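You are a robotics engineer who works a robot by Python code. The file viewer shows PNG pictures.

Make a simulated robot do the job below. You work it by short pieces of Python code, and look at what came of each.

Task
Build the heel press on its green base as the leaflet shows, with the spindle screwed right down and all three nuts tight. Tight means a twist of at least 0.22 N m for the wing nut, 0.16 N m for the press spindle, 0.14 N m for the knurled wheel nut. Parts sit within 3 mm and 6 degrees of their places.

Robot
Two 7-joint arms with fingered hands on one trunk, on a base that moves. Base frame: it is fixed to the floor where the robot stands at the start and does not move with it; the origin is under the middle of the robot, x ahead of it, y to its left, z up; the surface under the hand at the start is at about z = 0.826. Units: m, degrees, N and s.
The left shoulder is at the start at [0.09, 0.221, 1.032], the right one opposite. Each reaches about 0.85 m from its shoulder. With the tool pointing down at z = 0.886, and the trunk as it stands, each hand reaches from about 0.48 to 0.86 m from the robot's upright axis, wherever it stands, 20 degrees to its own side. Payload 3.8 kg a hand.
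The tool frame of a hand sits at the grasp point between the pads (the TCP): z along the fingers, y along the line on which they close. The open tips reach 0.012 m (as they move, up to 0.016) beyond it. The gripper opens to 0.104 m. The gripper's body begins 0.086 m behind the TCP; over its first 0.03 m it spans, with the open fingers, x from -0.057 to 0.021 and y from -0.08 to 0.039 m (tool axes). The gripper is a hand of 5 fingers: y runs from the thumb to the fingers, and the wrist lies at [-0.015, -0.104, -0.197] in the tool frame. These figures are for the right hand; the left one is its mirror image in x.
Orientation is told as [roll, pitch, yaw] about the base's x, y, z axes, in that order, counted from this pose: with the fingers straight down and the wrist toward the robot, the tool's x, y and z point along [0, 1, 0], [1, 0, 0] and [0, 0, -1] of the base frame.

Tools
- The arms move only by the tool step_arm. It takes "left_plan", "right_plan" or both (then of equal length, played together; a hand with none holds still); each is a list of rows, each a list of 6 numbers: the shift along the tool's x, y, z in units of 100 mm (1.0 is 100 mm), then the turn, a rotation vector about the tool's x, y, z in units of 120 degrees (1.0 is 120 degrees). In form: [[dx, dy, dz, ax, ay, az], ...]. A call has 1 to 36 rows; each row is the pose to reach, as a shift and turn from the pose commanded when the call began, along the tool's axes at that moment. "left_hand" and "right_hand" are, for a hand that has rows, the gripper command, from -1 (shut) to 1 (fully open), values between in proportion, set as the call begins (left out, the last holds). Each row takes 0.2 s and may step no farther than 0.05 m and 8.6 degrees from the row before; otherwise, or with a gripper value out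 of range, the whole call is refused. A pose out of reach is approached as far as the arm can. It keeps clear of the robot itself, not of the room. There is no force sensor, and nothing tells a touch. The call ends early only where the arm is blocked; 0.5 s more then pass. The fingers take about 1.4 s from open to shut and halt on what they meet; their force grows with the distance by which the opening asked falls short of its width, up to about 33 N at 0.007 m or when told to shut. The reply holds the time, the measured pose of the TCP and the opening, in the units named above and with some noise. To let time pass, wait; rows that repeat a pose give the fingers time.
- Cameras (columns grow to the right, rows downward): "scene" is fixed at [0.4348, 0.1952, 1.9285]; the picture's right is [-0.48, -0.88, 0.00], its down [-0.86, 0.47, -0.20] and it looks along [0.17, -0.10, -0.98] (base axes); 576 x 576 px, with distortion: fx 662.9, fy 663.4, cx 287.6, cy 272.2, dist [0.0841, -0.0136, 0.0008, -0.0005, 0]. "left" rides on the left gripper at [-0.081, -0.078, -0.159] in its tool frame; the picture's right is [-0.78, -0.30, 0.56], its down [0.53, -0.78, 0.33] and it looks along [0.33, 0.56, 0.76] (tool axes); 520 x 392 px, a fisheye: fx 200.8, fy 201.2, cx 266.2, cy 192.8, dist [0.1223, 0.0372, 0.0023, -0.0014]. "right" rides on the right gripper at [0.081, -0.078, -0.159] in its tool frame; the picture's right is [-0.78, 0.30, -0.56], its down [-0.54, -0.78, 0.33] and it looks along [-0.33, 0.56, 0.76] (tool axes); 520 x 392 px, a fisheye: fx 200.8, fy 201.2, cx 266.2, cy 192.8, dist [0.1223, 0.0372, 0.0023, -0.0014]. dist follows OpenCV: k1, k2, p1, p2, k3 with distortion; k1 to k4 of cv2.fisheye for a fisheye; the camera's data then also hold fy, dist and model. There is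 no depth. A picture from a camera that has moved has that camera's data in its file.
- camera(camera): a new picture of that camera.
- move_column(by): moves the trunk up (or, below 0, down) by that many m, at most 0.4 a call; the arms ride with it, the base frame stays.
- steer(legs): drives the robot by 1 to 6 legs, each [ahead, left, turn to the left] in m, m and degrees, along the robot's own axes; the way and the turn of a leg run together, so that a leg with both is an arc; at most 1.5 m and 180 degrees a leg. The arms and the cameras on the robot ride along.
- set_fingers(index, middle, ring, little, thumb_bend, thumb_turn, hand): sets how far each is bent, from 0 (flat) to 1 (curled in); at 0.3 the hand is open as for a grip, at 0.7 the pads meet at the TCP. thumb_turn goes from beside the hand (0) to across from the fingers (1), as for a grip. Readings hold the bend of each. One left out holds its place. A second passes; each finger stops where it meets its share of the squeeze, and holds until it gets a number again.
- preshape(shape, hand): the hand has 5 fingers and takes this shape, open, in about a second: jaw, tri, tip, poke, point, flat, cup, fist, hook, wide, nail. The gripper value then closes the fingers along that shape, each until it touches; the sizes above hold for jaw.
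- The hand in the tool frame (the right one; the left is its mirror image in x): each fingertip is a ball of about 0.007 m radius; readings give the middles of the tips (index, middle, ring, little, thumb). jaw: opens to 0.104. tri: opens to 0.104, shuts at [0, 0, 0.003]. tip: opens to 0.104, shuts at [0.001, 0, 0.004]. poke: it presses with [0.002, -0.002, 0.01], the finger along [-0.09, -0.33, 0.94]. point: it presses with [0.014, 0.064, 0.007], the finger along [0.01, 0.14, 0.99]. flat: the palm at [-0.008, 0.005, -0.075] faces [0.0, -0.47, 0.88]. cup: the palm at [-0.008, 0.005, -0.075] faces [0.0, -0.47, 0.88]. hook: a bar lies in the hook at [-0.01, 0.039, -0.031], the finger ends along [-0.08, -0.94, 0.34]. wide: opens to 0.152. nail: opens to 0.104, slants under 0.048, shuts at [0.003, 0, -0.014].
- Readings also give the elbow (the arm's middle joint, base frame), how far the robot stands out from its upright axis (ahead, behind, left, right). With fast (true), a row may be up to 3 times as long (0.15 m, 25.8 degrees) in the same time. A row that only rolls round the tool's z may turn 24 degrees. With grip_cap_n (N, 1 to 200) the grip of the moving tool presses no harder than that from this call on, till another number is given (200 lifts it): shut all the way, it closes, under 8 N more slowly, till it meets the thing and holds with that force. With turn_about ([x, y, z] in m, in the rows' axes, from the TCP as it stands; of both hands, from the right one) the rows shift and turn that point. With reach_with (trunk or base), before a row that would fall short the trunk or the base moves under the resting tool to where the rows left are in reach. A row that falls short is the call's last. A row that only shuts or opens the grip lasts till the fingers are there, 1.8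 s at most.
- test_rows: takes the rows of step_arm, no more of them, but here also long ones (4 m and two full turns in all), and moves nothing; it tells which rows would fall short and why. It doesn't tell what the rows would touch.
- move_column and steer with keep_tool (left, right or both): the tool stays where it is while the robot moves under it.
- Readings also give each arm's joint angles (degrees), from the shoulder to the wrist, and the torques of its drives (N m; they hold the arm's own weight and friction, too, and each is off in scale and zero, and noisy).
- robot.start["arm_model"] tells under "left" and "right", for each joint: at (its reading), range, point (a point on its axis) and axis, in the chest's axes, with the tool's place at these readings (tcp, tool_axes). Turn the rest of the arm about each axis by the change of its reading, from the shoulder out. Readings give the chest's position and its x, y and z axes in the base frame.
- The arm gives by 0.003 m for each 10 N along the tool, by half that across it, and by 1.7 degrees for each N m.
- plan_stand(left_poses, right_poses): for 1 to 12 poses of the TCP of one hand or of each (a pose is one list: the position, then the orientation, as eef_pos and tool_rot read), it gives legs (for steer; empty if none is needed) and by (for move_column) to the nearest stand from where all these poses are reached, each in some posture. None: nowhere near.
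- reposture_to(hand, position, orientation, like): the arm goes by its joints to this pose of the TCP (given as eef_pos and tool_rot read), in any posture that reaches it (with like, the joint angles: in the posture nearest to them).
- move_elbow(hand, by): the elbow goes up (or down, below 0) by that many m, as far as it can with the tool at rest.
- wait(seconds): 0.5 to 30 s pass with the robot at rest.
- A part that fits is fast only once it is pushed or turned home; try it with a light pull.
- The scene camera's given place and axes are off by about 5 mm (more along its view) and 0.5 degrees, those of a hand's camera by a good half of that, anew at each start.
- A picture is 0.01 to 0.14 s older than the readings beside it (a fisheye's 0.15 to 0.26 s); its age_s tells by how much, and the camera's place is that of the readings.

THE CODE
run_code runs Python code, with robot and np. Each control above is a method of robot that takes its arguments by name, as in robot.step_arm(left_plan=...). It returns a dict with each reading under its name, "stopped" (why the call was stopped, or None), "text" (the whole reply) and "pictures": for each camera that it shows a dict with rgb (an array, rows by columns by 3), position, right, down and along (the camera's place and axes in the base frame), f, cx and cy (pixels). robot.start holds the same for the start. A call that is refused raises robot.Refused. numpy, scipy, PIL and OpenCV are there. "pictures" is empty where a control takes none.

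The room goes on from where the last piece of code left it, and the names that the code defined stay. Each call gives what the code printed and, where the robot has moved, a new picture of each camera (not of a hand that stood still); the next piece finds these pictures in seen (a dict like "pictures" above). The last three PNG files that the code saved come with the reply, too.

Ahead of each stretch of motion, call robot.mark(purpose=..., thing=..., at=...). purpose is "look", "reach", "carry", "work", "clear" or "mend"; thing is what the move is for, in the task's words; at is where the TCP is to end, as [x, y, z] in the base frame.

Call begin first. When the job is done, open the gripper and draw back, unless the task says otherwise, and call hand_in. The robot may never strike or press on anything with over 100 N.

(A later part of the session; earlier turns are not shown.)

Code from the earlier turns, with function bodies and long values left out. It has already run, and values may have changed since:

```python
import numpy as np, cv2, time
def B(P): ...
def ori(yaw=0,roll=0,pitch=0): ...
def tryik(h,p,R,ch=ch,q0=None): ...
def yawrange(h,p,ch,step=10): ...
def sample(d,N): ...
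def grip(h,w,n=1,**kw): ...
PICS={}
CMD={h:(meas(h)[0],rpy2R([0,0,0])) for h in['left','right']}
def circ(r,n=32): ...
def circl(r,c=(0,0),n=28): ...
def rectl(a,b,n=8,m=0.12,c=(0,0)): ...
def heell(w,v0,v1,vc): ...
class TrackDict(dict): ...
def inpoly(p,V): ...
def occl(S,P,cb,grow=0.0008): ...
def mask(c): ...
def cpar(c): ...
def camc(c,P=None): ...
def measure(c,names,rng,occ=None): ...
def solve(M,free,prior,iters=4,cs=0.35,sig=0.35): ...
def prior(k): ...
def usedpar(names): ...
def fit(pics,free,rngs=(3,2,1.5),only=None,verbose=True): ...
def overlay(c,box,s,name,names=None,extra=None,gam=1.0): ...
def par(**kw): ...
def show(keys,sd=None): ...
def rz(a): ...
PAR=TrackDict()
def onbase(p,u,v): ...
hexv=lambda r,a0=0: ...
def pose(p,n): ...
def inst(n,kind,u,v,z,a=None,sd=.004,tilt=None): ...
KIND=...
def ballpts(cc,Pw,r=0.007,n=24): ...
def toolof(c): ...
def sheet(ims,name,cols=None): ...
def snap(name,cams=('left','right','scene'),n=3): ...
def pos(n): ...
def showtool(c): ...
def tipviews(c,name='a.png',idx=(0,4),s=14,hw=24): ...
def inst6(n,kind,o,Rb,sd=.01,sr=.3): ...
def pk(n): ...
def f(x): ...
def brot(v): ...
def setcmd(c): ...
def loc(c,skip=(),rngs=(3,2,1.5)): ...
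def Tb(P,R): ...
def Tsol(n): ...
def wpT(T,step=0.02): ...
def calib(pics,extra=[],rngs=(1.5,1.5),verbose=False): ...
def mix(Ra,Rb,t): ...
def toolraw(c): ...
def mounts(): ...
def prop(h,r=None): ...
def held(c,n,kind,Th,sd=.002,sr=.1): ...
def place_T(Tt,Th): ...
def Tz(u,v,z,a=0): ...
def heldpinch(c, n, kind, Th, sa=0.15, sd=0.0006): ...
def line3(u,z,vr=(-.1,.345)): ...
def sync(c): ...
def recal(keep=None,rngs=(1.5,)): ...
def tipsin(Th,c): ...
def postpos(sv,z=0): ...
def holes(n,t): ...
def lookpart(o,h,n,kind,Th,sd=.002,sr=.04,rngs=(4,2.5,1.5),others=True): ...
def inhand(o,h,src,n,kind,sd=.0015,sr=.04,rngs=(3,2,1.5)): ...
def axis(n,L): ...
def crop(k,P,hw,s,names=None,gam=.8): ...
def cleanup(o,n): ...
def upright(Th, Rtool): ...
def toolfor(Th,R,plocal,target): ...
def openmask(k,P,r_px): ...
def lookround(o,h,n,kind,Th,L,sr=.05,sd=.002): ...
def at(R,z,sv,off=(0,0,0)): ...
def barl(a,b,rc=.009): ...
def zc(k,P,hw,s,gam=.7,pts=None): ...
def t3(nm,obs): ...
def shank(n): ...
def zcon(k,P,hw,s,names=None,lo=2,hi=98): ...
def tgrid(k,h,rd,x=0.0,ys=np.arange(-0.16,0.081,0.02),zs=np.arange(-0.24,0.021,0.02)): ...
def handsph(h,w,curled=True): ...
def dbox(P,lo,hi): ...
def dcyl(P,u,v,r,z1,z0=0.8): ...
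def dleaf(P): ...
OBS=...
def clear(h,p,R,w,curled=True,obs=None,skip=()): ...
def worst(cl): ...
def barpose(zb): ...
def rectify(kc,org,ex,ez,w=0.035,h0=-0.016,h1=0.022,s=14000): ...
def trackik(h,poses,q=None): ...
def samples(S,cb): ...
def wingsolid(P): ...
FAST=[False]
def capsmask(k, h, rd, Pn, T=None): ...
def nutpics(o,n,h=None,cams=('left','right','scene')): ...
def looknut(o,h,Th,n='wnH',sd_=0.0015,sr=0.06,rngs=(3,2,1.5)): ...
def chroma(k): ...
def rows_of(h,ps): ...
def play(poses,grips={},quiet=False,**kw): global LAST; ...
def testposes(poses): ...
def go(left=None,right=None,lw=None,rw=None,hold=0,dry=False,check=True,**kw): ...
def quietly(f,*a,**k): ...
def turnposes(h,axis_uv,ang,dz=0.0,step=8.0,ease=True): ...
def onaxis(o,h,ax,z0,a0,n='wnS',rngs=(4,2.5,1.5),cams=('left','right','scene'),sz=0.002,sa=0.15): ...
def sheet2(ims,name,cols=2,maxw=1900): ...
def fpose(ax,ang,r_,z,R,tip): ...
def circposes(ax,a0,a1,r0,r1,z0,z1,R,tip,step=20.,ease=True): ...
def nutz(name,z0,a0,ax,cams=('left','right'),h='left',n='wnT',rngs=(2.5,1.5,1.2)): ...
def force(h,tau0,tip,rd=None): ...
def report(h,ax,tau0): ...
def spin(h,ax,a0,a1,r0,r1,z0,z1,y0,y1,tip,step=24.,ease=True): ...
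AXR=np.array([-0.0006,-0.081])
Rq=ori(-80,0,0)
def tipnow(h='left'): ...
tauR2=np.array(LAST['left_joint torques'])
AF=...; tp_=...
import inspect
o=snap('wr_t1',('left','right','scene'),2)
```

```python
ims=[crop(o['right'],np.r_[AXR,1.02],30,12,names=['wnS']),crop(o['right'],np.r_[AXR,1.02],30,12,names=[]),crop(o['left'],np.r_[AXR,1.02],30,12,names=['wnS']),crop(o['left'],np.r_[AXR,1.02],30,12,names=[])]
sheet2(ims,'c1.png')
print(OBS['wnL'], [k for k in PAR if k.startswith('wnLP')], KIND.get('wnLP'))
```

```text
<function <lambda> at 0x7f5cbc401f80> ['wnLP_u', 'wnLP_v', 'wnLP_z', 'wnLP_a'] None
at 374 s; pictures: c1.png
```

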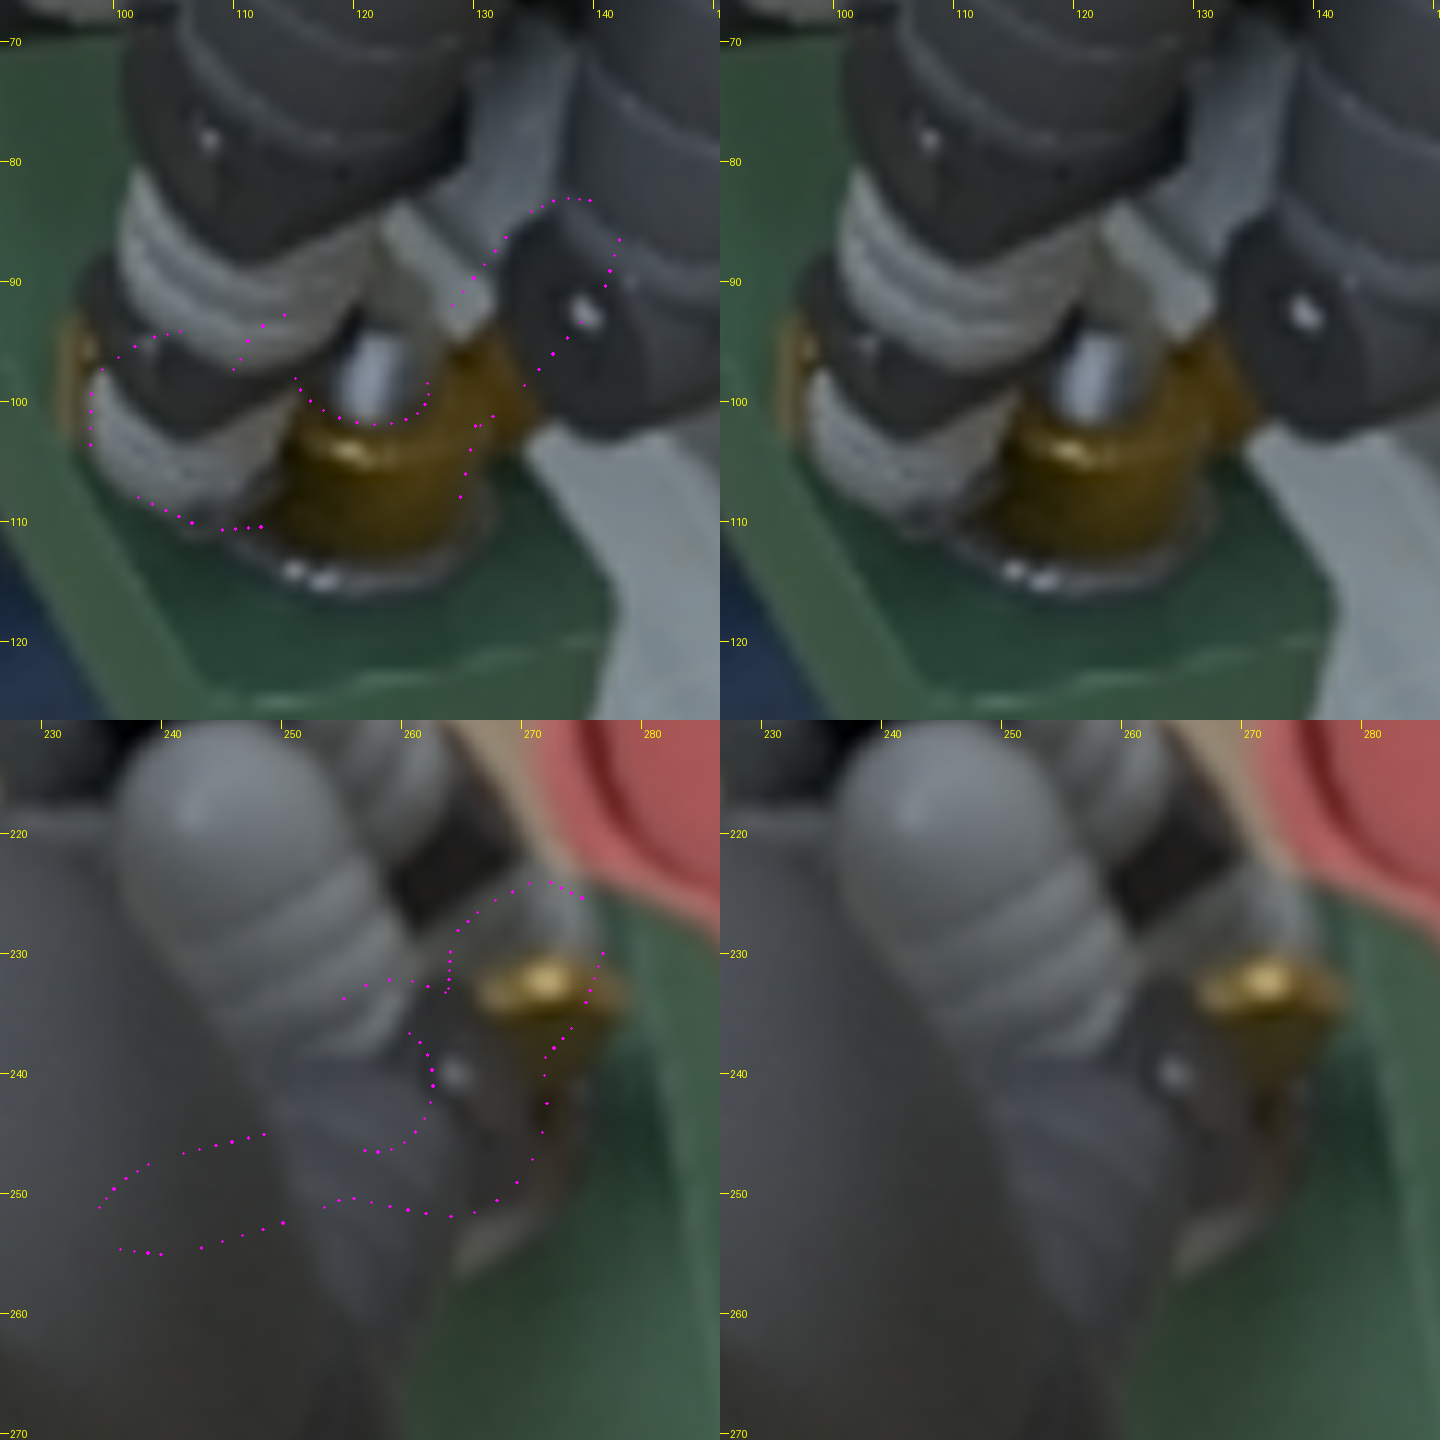

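```python
print([k for k in PICS.keys()][-40:])
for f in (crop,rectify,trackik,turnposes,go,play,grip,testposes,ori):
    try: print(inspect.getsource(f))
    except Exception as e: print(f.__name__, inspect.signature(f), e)
ims=[crop(PICS[k],np.array([0.0445,-0.3012,0.875]),45,8,names=[]) for k in [('grn_g','right'),('grn_h','right'),('org_g','right')]]+[crop(o['left'],np.array([0.0445,-0.3012,0.875]),30,12,names=[])]
sheet2(ims,'c1.png')
```

```text
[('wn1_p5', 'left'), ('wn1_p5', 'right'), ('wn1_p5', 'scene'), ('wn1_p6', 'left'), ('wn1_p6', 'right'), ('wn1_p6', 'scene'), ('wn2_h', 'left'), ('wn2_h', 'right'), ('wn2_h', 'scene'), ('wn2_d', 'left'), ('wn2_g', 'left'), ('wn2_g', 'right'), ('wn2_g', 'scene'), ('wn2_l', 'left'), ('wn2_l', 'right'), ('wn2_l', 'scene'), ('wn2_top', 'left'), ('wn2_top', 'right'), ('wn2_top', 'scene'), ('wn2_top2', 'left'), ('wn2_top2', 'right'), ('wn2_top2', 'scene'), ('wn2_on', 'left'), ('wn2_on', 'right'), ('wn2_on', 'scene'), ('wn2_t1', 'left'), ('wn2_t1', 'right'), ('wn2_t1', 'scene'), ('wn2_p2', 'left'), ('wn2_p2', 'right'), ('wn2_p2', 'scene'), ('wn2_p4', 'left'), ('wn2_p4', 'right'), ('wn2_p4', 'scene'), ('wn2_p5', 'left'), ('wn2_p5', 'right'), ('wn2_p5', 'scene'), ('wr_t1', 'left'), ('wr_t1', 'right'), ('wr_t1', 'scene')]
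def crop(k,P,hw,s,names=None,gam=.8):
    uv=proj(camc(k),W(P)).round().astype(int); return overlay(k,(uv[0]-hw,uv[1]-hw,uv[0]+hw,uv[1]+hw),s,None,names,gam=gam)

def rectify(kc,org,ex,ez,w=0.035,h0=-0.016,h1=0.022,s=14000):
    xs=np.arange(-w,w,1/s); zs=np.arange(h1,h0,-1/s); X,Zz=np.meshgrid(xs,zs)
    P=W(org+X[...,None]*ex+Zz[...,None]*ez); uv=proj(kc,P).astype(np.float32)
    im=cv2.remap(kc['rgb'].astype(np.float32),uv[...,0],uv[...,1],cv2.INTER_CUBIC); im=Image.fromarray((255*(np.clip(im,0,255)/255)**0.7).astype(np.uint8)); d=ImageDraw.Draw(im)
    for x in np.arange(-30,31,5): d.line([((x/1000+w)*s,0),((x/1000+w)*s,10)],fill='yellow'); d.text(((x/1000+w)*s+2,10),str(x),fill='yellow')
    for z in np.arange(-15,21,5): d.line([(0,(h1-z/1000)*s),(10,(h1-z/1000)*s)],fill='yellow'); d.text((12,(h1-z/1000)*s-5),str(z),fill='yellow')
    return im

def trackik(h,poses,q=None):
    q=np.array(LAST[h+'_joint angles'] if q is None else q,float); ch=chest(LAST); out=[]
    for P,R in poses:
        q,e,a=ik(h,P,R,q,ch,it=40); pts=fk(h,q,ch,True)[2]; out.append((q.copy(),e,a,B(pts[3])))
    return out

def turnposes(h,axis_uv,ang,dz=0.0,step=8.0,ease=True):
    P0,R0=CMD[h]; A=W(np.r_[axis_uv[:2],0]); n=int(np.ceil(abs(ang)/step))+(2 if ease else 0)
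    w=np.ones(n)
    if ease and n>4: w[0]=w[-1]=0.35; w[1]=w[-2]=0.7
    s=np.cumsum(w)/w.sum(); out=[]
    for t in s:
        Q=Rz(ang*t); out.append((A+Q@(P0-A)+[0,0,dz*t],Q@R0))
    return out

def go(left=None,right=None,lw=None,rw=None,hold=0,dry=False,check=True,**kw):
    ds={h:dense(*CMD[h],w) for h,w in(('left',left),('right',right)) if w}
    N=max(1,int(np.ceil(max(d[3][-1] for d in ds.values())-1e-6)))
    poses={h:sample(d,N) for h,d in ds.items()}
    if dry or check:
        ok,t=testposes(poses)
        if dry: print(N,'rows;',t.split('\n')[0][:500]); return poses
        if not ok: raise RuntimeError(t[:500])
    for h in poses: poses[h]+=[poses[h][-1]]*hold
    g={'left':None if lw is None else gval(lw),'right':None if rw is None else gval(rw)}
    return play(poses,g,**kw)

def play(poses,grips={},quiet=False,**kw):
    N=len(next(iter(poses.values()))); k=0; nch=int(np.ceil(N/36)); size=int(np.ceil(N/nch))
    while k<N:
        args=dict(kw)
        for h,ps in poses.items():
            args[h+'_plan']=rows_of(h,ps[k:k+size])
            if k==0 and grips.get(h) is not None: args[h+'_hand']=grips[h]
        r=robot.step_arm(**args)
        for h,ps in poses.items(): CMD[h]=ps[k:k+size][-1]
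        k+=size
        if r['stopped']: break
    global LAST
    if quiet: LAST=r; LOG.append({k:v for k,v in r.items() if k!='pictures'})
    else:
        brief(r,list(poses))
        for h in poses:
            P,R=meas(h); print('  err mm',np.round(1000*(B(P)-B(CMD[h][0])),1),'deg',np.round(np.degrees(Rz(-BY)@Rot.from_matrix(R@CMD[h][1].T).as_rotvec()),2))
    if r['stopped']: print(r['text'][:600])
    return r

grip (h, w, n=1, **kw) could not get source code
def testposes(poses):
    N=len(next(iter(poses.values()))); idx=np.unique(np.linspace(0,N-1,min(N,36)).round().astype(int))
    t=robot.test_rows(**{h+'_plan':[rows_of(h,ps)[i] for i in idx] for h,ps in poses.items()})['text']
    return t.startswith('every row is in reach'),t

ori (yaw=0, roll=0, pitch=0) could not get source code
at 374 s; pictures: c1.png
```

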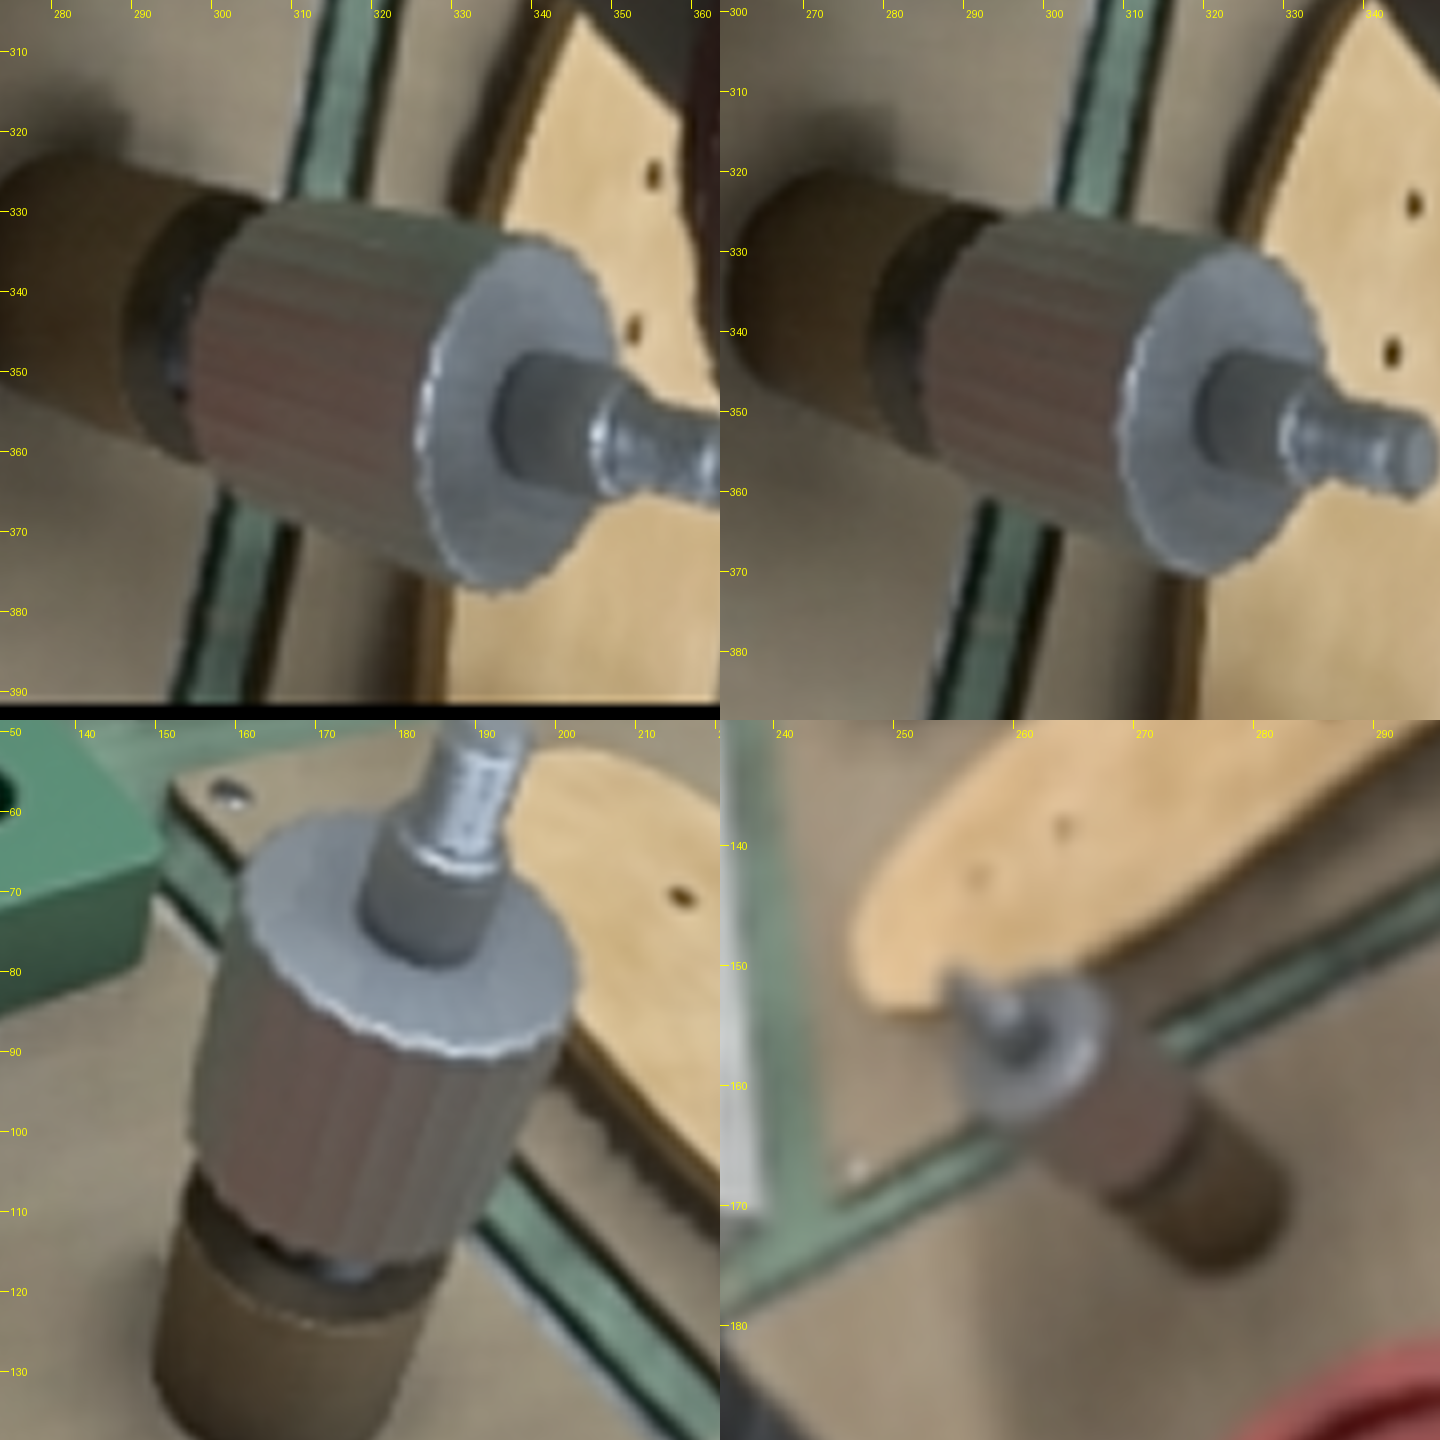

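```python
for k in ('spin','knurl','wheel','ram','orange','black'):
    print(k,KIND[k](PAR))
print({k:round(v,4) for k,v in PAR.items() if k.startswith(('spn','whl','knl','sp_','wh_','kn_'))})
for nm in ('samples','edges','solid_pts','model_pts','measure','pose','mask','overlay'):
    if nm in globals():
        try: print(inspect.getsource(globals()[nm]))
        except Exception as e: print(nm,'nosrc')
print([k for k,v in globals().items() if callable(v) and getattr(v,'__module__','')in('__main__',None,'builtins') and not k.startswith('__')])
```

```text
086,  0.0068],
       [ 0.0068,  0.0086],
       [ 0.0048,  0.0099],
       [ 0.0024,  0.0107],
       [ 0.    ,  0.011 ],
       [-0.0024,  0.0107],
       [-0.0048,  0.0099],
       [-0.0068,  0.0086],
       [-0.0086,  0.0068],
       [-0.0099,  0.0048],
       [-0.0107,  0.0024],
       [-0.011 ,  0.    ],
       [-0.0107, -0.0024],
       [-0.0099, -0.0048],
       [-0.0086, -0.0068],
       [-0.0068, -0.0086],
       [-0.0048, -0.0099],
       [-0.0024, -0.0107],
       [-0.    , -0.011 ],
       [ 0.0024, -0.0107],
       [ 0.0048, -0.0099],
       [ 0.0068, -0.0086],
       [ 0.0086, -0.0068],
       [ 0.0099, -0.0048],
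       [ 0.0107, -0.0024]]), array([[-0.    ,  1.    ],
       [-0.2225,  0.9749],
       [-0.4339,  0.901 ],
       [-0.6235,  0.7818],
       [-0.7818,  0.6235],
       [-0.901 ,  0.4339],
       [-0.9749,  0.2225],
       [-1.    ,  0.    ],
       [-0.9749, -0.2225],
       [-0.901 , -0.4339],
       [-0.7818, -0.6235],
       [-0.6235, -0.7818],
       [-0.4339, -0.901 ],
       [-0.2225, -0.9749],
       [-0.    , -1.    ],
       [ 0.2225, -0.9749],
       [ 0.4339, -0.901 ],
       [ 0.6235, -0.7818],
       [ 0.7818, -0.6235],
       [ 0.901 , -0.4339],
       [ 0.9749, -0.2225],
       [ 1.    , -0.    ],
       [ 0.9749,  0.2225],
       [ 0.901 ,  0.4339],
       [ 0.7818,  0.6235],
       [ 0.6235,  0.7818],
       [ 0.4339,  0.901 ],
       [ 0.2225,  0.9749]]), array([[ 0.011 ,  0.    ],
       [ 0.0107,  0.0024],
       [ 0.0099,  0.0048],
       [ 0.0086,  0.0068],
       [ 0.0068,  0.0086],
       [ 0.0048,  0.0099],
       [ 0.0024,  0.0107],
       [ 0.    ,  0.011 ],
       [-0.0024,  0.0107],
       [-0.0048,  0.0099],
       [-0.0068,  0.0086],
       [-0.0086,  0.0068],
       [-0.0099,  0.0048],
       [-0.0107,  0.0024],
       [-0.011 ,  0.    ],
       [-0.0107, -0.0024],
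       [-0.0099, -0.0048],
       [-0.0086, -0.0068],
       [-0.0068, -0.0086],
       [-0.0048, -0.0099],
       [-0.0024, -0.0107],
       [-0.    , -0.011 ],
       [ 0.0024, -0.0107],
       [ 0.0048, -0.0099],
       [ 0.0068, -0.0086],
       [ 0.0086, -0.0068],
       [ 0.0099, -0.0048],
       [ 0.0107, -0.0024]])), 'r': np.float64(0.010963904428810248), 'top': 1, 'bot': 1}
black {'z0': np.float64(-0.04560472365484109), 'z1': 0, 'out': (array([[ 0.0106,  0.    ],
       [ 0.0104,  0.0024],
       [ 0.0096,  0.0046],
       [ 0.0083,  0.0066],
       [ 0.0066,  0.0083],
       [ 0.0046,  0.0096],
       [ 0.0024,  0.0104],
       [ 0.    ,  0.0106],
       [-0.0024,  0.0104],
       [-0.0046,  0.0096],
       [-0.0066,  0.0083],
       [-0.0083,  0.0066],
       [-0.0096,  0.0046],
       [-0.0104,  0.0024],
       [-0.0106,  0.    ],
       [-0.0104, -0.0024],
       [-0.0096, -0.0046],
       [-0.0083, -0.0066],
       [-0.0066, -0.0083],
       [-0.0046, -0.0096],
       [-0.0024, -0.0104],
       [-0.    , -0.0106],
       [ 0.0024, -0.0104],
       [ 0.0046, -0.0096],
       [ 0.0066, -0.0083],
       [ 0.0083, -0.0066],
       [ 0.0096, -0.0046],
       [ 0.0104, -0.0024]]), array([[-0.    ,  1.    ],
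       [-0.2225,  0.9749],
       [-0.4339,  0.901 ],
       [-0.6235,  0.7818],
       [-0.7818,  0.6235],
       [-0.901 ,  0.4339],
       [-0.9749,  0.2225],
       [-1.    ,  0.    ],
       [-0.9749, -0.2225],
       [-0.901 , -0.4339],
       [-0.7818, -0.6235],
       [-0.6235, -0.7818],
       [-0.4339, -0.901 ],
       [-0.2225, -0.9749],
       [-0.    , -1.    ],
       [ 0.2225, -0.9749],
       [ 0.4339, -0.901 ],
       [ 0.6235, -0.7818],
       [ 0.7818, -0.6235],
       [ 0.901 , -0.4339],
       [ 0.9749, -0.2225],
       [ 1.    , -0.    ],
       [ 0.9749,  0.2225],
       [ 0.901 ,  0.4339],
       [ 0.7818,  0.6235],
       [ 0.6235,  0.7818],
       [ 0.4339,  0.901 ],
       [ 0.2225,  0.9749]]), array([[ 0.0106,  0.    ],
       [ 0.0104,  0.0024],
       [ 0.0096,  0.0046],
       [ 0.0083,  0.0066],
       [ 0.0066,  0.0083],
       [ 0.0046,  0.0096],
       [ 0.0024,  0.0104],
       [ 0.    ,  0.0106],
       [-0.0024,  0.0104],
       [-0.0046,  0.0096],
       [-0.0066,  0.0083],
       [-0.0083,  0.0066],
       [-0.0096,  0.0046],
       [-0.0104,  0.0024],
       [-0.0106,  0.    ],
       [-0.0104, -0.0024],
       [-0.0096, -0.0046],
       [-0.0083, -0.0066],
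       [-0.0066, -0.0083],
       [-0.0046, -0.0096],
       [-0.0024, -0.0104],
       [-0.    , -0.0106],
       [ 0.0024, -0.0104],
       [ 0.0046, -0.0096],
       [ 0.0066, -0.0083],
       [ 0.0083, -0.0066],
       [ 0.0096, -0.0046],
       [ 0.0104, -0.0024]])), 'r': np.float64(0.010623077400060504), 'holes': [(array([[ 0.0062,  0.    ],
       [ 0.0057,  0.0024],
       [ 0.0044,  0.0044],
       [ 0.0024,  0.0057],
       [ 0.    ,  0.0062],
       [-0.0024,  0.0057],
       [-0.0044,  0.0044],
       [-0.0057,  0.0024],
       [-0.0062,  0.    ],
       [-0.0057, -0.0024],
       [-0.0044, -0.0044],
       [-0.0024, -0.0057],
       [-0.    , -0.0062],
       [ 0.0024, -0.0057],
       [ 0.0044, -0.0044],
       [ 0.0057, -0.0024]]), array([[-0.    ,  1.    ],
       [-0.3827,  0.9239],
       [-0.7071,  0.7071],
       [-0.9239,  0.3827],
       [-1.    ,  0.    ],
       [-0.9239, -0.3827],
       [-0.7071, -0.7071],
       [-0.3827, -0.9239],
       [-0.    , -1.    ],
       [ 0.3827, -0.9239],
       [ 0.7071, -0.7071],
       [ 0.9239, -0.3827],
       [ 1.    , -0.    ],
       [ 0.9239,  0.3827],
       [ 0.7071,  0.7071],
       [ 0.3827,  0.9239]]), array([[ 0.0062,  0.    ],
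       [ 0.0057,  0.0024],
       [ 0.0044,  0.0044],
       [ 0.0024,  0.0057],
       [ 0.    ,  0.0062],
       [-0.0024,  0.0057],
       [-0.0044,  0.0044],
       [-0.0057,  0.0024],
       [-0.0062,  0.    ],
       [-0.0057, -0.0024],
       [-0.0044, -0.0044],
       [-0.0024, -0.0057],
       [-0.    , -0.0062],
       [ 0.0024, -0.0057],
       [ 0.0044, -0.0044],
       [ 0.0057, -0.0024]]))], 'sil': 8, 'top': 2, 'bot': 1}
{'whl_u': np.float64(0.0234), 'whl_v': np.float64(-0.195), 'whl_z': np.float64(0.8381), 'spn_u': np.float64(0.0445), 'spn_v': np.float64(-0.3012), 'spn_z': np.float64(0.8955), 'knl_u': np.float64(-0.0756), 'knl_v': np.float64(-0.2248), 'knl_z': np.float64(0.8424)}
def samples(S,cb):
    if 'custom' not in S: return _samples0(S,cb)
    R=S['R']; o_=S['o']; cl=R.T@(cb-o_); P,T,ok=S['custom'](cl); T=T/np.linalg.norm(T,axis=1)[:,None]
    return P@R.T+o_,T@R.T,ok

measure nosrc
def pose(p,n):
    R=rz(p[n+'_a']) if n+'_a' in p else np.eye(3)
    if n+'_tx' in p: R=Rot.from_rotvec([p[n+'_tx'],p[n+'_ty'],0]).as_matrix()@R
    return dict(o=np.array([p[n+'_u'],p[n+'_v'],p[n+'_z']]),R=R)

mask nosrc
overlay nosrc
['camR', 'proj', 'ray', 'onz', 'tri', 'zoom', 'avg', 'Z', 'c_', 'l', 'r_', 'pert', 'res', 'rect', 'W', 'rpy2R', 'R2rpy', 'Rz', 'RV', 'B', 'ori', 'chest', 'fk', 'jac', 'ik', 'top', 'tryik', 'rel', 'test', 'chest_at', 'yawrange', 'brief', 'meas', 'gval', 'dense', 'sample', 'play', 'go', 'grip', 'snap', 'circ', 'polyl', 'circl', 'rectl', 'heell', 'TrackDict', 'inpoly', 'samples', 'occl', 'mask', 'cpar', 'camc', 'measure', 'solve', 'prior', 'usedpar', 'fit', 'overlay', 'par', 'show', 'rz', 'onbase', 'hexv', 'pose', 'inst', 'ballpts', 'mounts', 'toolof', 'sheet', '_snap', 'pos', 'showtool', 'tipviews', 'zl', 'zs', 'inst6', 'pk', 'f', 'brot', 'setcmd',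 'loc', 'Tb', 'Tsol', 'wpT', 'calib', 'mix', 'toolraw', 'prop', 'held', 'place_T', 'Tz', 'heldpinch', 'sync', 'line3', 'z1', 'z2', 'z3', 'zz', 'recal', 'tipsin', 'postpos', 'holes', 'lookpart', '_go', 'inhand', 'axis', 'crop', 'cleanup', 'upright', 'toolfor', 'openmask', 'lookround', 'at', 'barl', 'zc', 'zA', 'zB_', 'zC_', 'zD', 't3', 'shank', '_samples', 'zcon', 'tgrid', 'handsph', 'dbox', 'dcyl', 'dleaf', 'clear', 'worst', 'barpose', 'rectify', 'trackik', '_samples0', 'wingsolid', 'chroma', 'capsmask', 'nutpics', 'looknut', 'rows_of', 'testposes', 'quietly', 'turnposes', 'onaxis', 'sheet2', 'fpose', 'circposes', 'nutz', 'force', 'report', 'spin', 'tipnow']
at 374 s; pictures: none, as the robot has not moved
```

```python
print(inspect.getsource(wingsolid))
print({k:(v if np.isscalar(v) else type(v)) for k,v in KIND['wing2'](PAR).items()})
for k in ('spin','knurl','wheel'):
    print(k,{a:(round(float(v),4) if np.isscalar(v) else type(v).__name__) for a,v in KIND[k](PAR).items()})
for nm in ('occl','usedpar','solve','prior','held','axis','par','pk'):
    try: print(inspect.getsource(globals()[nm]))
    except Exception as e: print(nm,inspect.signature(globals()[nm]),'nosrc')
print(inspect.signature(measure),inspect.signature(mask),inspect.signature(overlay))
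print(PICS['grn_g','right'].keys(), PICS['grn_g','right']['sol'])
```

```text
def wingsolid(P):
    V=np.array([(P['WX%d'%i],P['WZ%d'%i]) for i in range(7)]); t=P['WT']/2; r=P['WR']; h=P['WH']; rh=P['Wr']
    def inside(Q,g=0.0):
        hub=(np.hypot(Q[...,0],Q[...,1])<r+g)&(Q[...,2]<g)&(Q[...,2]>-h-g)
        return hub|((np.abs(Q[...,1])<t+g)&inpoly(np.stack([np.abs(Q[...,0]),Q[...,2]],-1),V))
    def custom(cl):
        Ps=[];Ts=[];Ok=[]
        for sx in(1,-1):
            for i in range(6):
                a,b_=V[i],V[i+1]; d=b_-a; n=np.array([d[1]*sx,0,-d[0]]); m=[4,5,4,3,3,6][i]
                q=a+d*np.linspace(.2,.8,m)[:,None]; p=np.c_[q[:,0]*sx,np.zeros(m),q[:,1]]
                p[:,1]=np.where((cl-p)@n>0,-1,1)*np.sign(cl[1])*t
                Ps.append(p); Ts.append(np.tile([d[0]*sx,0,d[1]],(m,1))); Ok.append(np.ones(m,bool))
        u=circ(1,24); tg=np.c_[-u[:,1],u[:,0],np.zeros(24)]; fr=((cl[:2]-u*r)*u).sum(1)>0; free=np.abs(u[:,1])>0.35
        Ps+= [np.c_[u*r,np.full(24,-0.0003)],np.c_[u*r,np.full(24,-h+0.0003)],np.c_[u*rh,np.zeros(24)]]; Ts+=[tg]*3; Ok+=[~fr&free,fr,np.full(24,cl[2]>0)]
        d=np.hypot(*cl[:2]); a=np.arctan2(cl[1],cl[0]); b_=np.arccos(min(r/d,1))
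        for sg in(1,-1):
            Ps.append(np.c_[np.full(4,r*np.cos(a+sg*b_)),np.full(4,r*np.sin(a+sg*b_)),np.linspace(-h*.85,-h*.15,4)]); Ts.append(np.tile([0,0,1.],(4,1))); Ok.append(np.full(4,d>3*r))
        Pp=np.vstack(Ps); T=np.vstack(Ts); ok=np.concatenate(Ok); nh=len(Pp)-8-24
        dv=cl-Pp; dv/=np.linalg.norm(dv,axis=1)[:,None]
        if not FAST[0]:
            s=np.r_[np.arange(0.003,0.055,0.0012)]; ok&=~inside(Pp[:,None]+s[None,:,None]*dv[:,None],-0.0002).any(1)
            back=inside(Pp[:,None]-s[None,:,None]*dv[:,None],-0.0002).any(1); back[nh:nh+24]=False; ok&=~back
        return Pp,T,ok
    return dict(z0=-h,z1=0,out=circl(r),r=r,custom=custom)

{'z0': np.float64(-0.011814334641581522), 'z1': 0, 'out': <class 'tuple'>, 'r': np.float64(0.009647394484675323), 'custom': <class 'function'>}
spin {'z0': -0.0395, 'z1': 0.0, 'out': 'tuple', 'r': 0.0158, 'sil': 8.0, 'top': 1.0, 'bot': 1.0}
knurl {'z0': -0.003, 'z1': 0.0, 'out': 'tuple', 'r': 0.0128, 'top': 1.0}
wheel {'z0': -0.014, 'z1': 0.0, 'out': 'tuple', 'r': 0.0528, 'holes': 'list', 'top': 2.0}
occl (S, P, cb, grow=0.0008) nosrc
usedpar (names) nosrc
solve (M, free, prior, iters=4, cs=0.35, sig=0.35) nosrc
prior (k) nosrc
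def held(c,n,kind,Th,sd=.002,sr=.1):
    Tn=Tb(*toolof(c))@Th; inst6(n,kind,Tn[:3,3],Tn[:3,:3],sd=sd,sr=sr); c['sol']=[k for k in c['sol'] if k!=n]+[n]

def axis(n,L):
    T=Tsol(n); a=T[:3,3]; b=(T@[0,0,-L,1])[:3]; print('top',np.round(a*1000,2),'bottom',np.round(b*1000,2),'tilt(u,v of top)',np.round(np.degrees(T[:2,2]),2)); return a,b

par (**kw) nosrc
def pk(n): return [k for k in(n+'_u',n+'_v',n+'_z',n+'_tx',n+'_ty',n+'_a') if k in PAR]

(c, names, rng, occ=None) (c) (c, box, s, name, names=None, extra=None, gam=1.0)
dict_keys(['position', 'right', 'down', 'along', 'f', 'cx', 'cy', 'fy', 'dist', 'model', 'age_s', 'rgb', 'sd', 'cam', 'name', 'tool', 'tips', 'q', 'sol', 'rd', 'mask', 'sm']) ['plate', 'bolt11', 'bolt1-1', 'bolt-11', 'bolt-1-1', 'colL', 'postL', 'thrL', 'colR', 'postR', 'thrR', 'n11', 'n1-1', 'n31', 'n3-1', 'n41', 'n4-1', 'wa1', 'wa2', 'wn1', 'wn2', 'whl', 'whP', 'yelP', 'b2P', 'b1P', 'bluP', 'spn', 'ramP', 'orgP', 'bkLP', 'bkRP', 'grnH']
at 374 s; pictures: none, as the robot has not moved
```

```python
def revsolid(segs,voids=(),nc=24,ns=5,rims=None):
    # segs: (r,z0,z1) stacked cylinders; voids: (r,z0,z1) bores
    def inside(Q,g=0.0):
        rho=np.hypot(Q[...,0],Q[...,1]); z=Q[...,2]; m=np.zeros(rho.shape,bool)
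        for r,a,b in segs: m|=(rho<r+g)&(z>a-g)&(z<b+g)
        for r,a,b in voids: m&=~((rho<r-g)&(z>a+g)&(z<b-g))
        return m
    def custom(cl):
        Ps=[];Ts=[];Ok=[]; u=circ(1,nc); tg=np.c_[-u[:,1],u[:,0],np.zeros(nc)]
        d=np.hypot(*cl[:2]); a=np.arctan2(cl[1],cl[0])
        for j,(r,z0,z1) in enumerate(segs):
            fr=((cl[:2]-u*r)*u).sum(1)>0
            rt,rb,sl=(1,1,1) if rims is None else rims[j]
            if rt: Ps.append(np.c_[u*r,np.full(nc,z1)]); Ts.append(tg); Ok.append((fr&(rt==1))|(~fr&(cl[2]>z1)))
            if rb: Ps.append(np.c_[u*r,np.full(nc,z0)]); Ts.append(tg); Ok.append(fr|(cl[2]<z0))
            b_=np.arccos(min(r/d,1))
            if sl:
              for sg in(1,-1):
                Ps.append(np.c_[np.full(ns,r*np.cos(a+sg*b_)),np.full(ns,r*np.sin(a+sg*b_)),z0+(z1-z0)*np.linspace(.15,.85,ns)]); Ts.append(np.tile([0,0,1.],(ns,1))); Ok.append(np.full(ns,d>1.5*r))
        for r,z0,z1 in voids:
            Ps.append(np.c_[u*r,np.full(nc,min(z1,max(s[2] for s in segs if s[0]>r)))]); Ts.append(tg); Ok.append(np.full(nc,True))
        Pp=np.vstack(Ps); T=np.vstack(Ts); ok=np.concatenate(Ok)
        dv=cl-Pp; dv/=np.linalg.norm(dv,axis=1)[:,None]
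        if not FAST[0]:
            s=np.arange(0.001,0.11,0.001); ok&=~inside(Pp[:,None]+s[None,:,None]*dv[:,None],-0.0002).any(1)
        return Pp,T,ok
    big=max(segs,key=lambda s:s[0])
    return dict(z0=big[1],z1=big[2],out=circl(big[0]),r=big[0],custom=custom)
par(SR=(0.0158,.002),SH=(0.036,.004),S1R=(0.006,.002),S1H=(0.012,.004),S2R=(0.004,.002),S2H=(0.025,.005),S3R=(0.008,.002),SL=(0.07,.005),TR=(0.015,.003),TZ=(0.852,.005))
KIND['spin2']=lambda p:revsolid([(p['SR'],-p['SH'],0),(p['S1R'],0,p['S1H']),(p['S2R'],p['S1H'],p['S2H'])],rims=[(1,1,1),(1,1,1),(2,0,1)])
KIND['spin3']=lambda p:revsolid([(p['SR'],-p['SH'],0),(p['S1R'],0,p['S1H']),(p['S2R'],p['S1H'],p['S2H']),(p['S3R'],-p['SL'],-p['SH'])],rims=[(1,1,1),(1,1,1),(2,0,1),(0,1,1)])
inst('sp2','spin2',0.0445,-0.3012,0.8955,sd=.003,tilt=0.02)
o2=snap('sp_a',('right','scene'),3); quietly(loc,o2['right'],skip=('whl','spn'))
keys=[('grn_g','right'),('grn_h','right'),('org_g','right'),('org_h','right'),('sp_a','right')]
sp_pics=[PICS[k] for k in keys]
for k in sp_pics: k['sol']=[x for x in k['sol'] if x not in('spn','sp2')]+['sp2']
ims=[crop(k,np.array([0.0445,-0.3012,0.885]),55,5,names=['sp2']) for k in sp_pics]
sheet2(ims,'c1.png',cols=3)
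```

```text
at 374 s; pictures: c1.png
```

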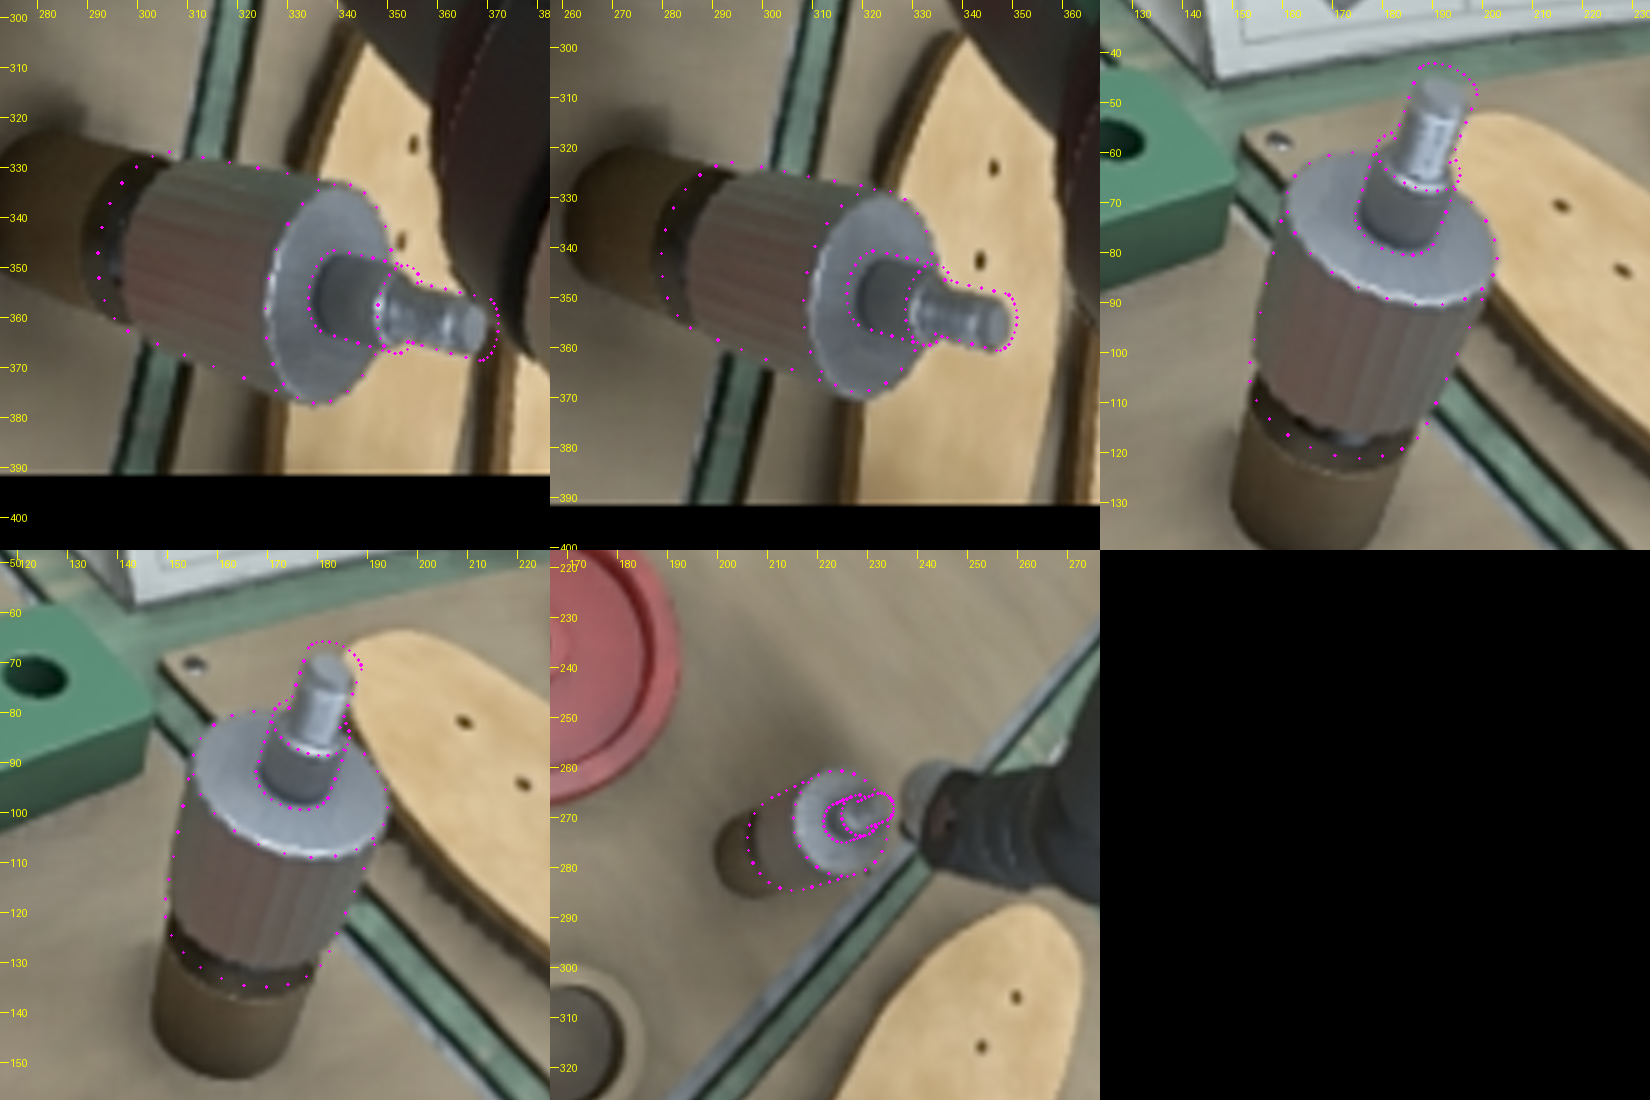

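```python
par(SH=(0.030,.004),S1R=(0.0055,.001),S2R=(0.0036,.001),S2H=(0.0235,.003))
fr=pk('sp2')+['SR','SH','S1R','S1H','S2R','S2H']
sd,M=fit(sp_pics,fr,(2.5,1.5,1.2,1.2),only=['sp2']); show(fr,sd)
ims=[crop(k,np.array([0.0445,-0.3012,0.885]),55,5,names=['sp2']) for k in sp_pics]
sheet2(ims,'c1.png',cols=3)
AXC=np.array([-0.0012,-0.0008])
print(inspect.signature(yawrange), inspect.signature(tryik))
print(LAST['text'][:1800])
```

```text
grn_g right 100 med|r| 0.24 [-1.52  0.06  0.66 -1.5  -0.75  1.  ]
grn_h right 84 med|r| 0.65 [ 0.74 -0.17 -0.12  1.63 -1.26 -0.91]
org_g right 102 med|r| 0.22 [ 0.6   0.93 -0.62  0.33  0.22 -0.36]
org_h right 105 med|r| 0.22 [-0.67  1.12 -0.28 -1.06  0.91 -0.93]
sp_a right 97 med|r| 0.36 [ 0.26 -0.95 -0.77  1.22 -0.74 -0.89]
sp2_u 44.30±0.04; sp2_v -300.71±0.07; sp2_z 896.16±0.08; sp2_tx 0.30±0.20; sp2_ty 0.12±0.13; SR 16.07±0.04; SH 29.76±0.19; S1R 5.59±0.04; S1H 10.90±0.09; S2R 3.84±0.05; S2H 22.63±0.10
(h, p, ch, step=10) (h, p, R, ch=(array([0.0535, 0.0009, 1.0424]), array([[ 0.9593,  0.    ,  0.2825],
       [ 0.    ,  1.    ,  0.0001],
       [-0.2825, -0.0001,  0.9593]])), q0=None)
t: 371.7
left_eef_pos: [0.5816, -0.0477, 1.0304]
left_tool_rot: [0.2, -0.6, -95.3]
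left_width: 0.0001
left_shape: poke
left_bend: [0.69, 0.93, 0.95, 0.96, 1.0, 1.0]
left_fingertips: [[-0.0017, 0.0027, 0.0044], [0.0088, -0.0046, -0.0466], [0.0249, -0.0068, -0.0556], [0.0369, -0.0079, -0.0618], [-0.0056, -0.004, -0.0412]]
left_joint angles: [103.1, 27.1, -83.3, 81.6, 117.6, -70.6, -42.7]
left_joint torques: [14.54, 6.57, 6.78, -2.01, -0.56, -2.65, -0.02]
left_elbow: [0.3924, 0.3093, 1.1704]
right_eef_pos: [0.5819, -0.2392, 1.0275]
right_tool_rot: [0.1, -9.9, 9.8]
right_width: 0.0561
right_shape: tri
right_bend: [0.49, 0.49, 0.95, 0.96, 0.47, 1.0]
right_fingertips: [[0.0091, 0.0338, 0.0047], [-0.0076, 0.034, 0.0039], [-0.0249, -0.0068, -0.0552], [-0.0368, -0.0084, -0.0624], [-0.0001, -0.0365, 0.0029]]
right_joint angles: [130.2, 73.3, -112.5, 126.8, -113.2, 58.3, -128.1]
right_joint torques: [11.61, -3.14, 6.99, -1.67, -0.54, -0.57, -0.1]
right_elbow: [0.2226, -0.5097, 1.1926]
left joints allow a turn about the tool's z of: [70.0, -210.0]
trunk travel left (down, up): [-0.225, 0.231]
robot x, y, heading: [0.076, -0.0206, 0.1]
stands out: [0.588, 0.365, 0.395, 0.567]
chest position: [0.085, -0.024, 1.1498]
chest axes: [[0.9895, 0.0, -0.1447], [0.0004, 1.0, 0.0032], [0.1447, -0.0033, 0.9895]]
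at 374 s; pictures: c1.png
```

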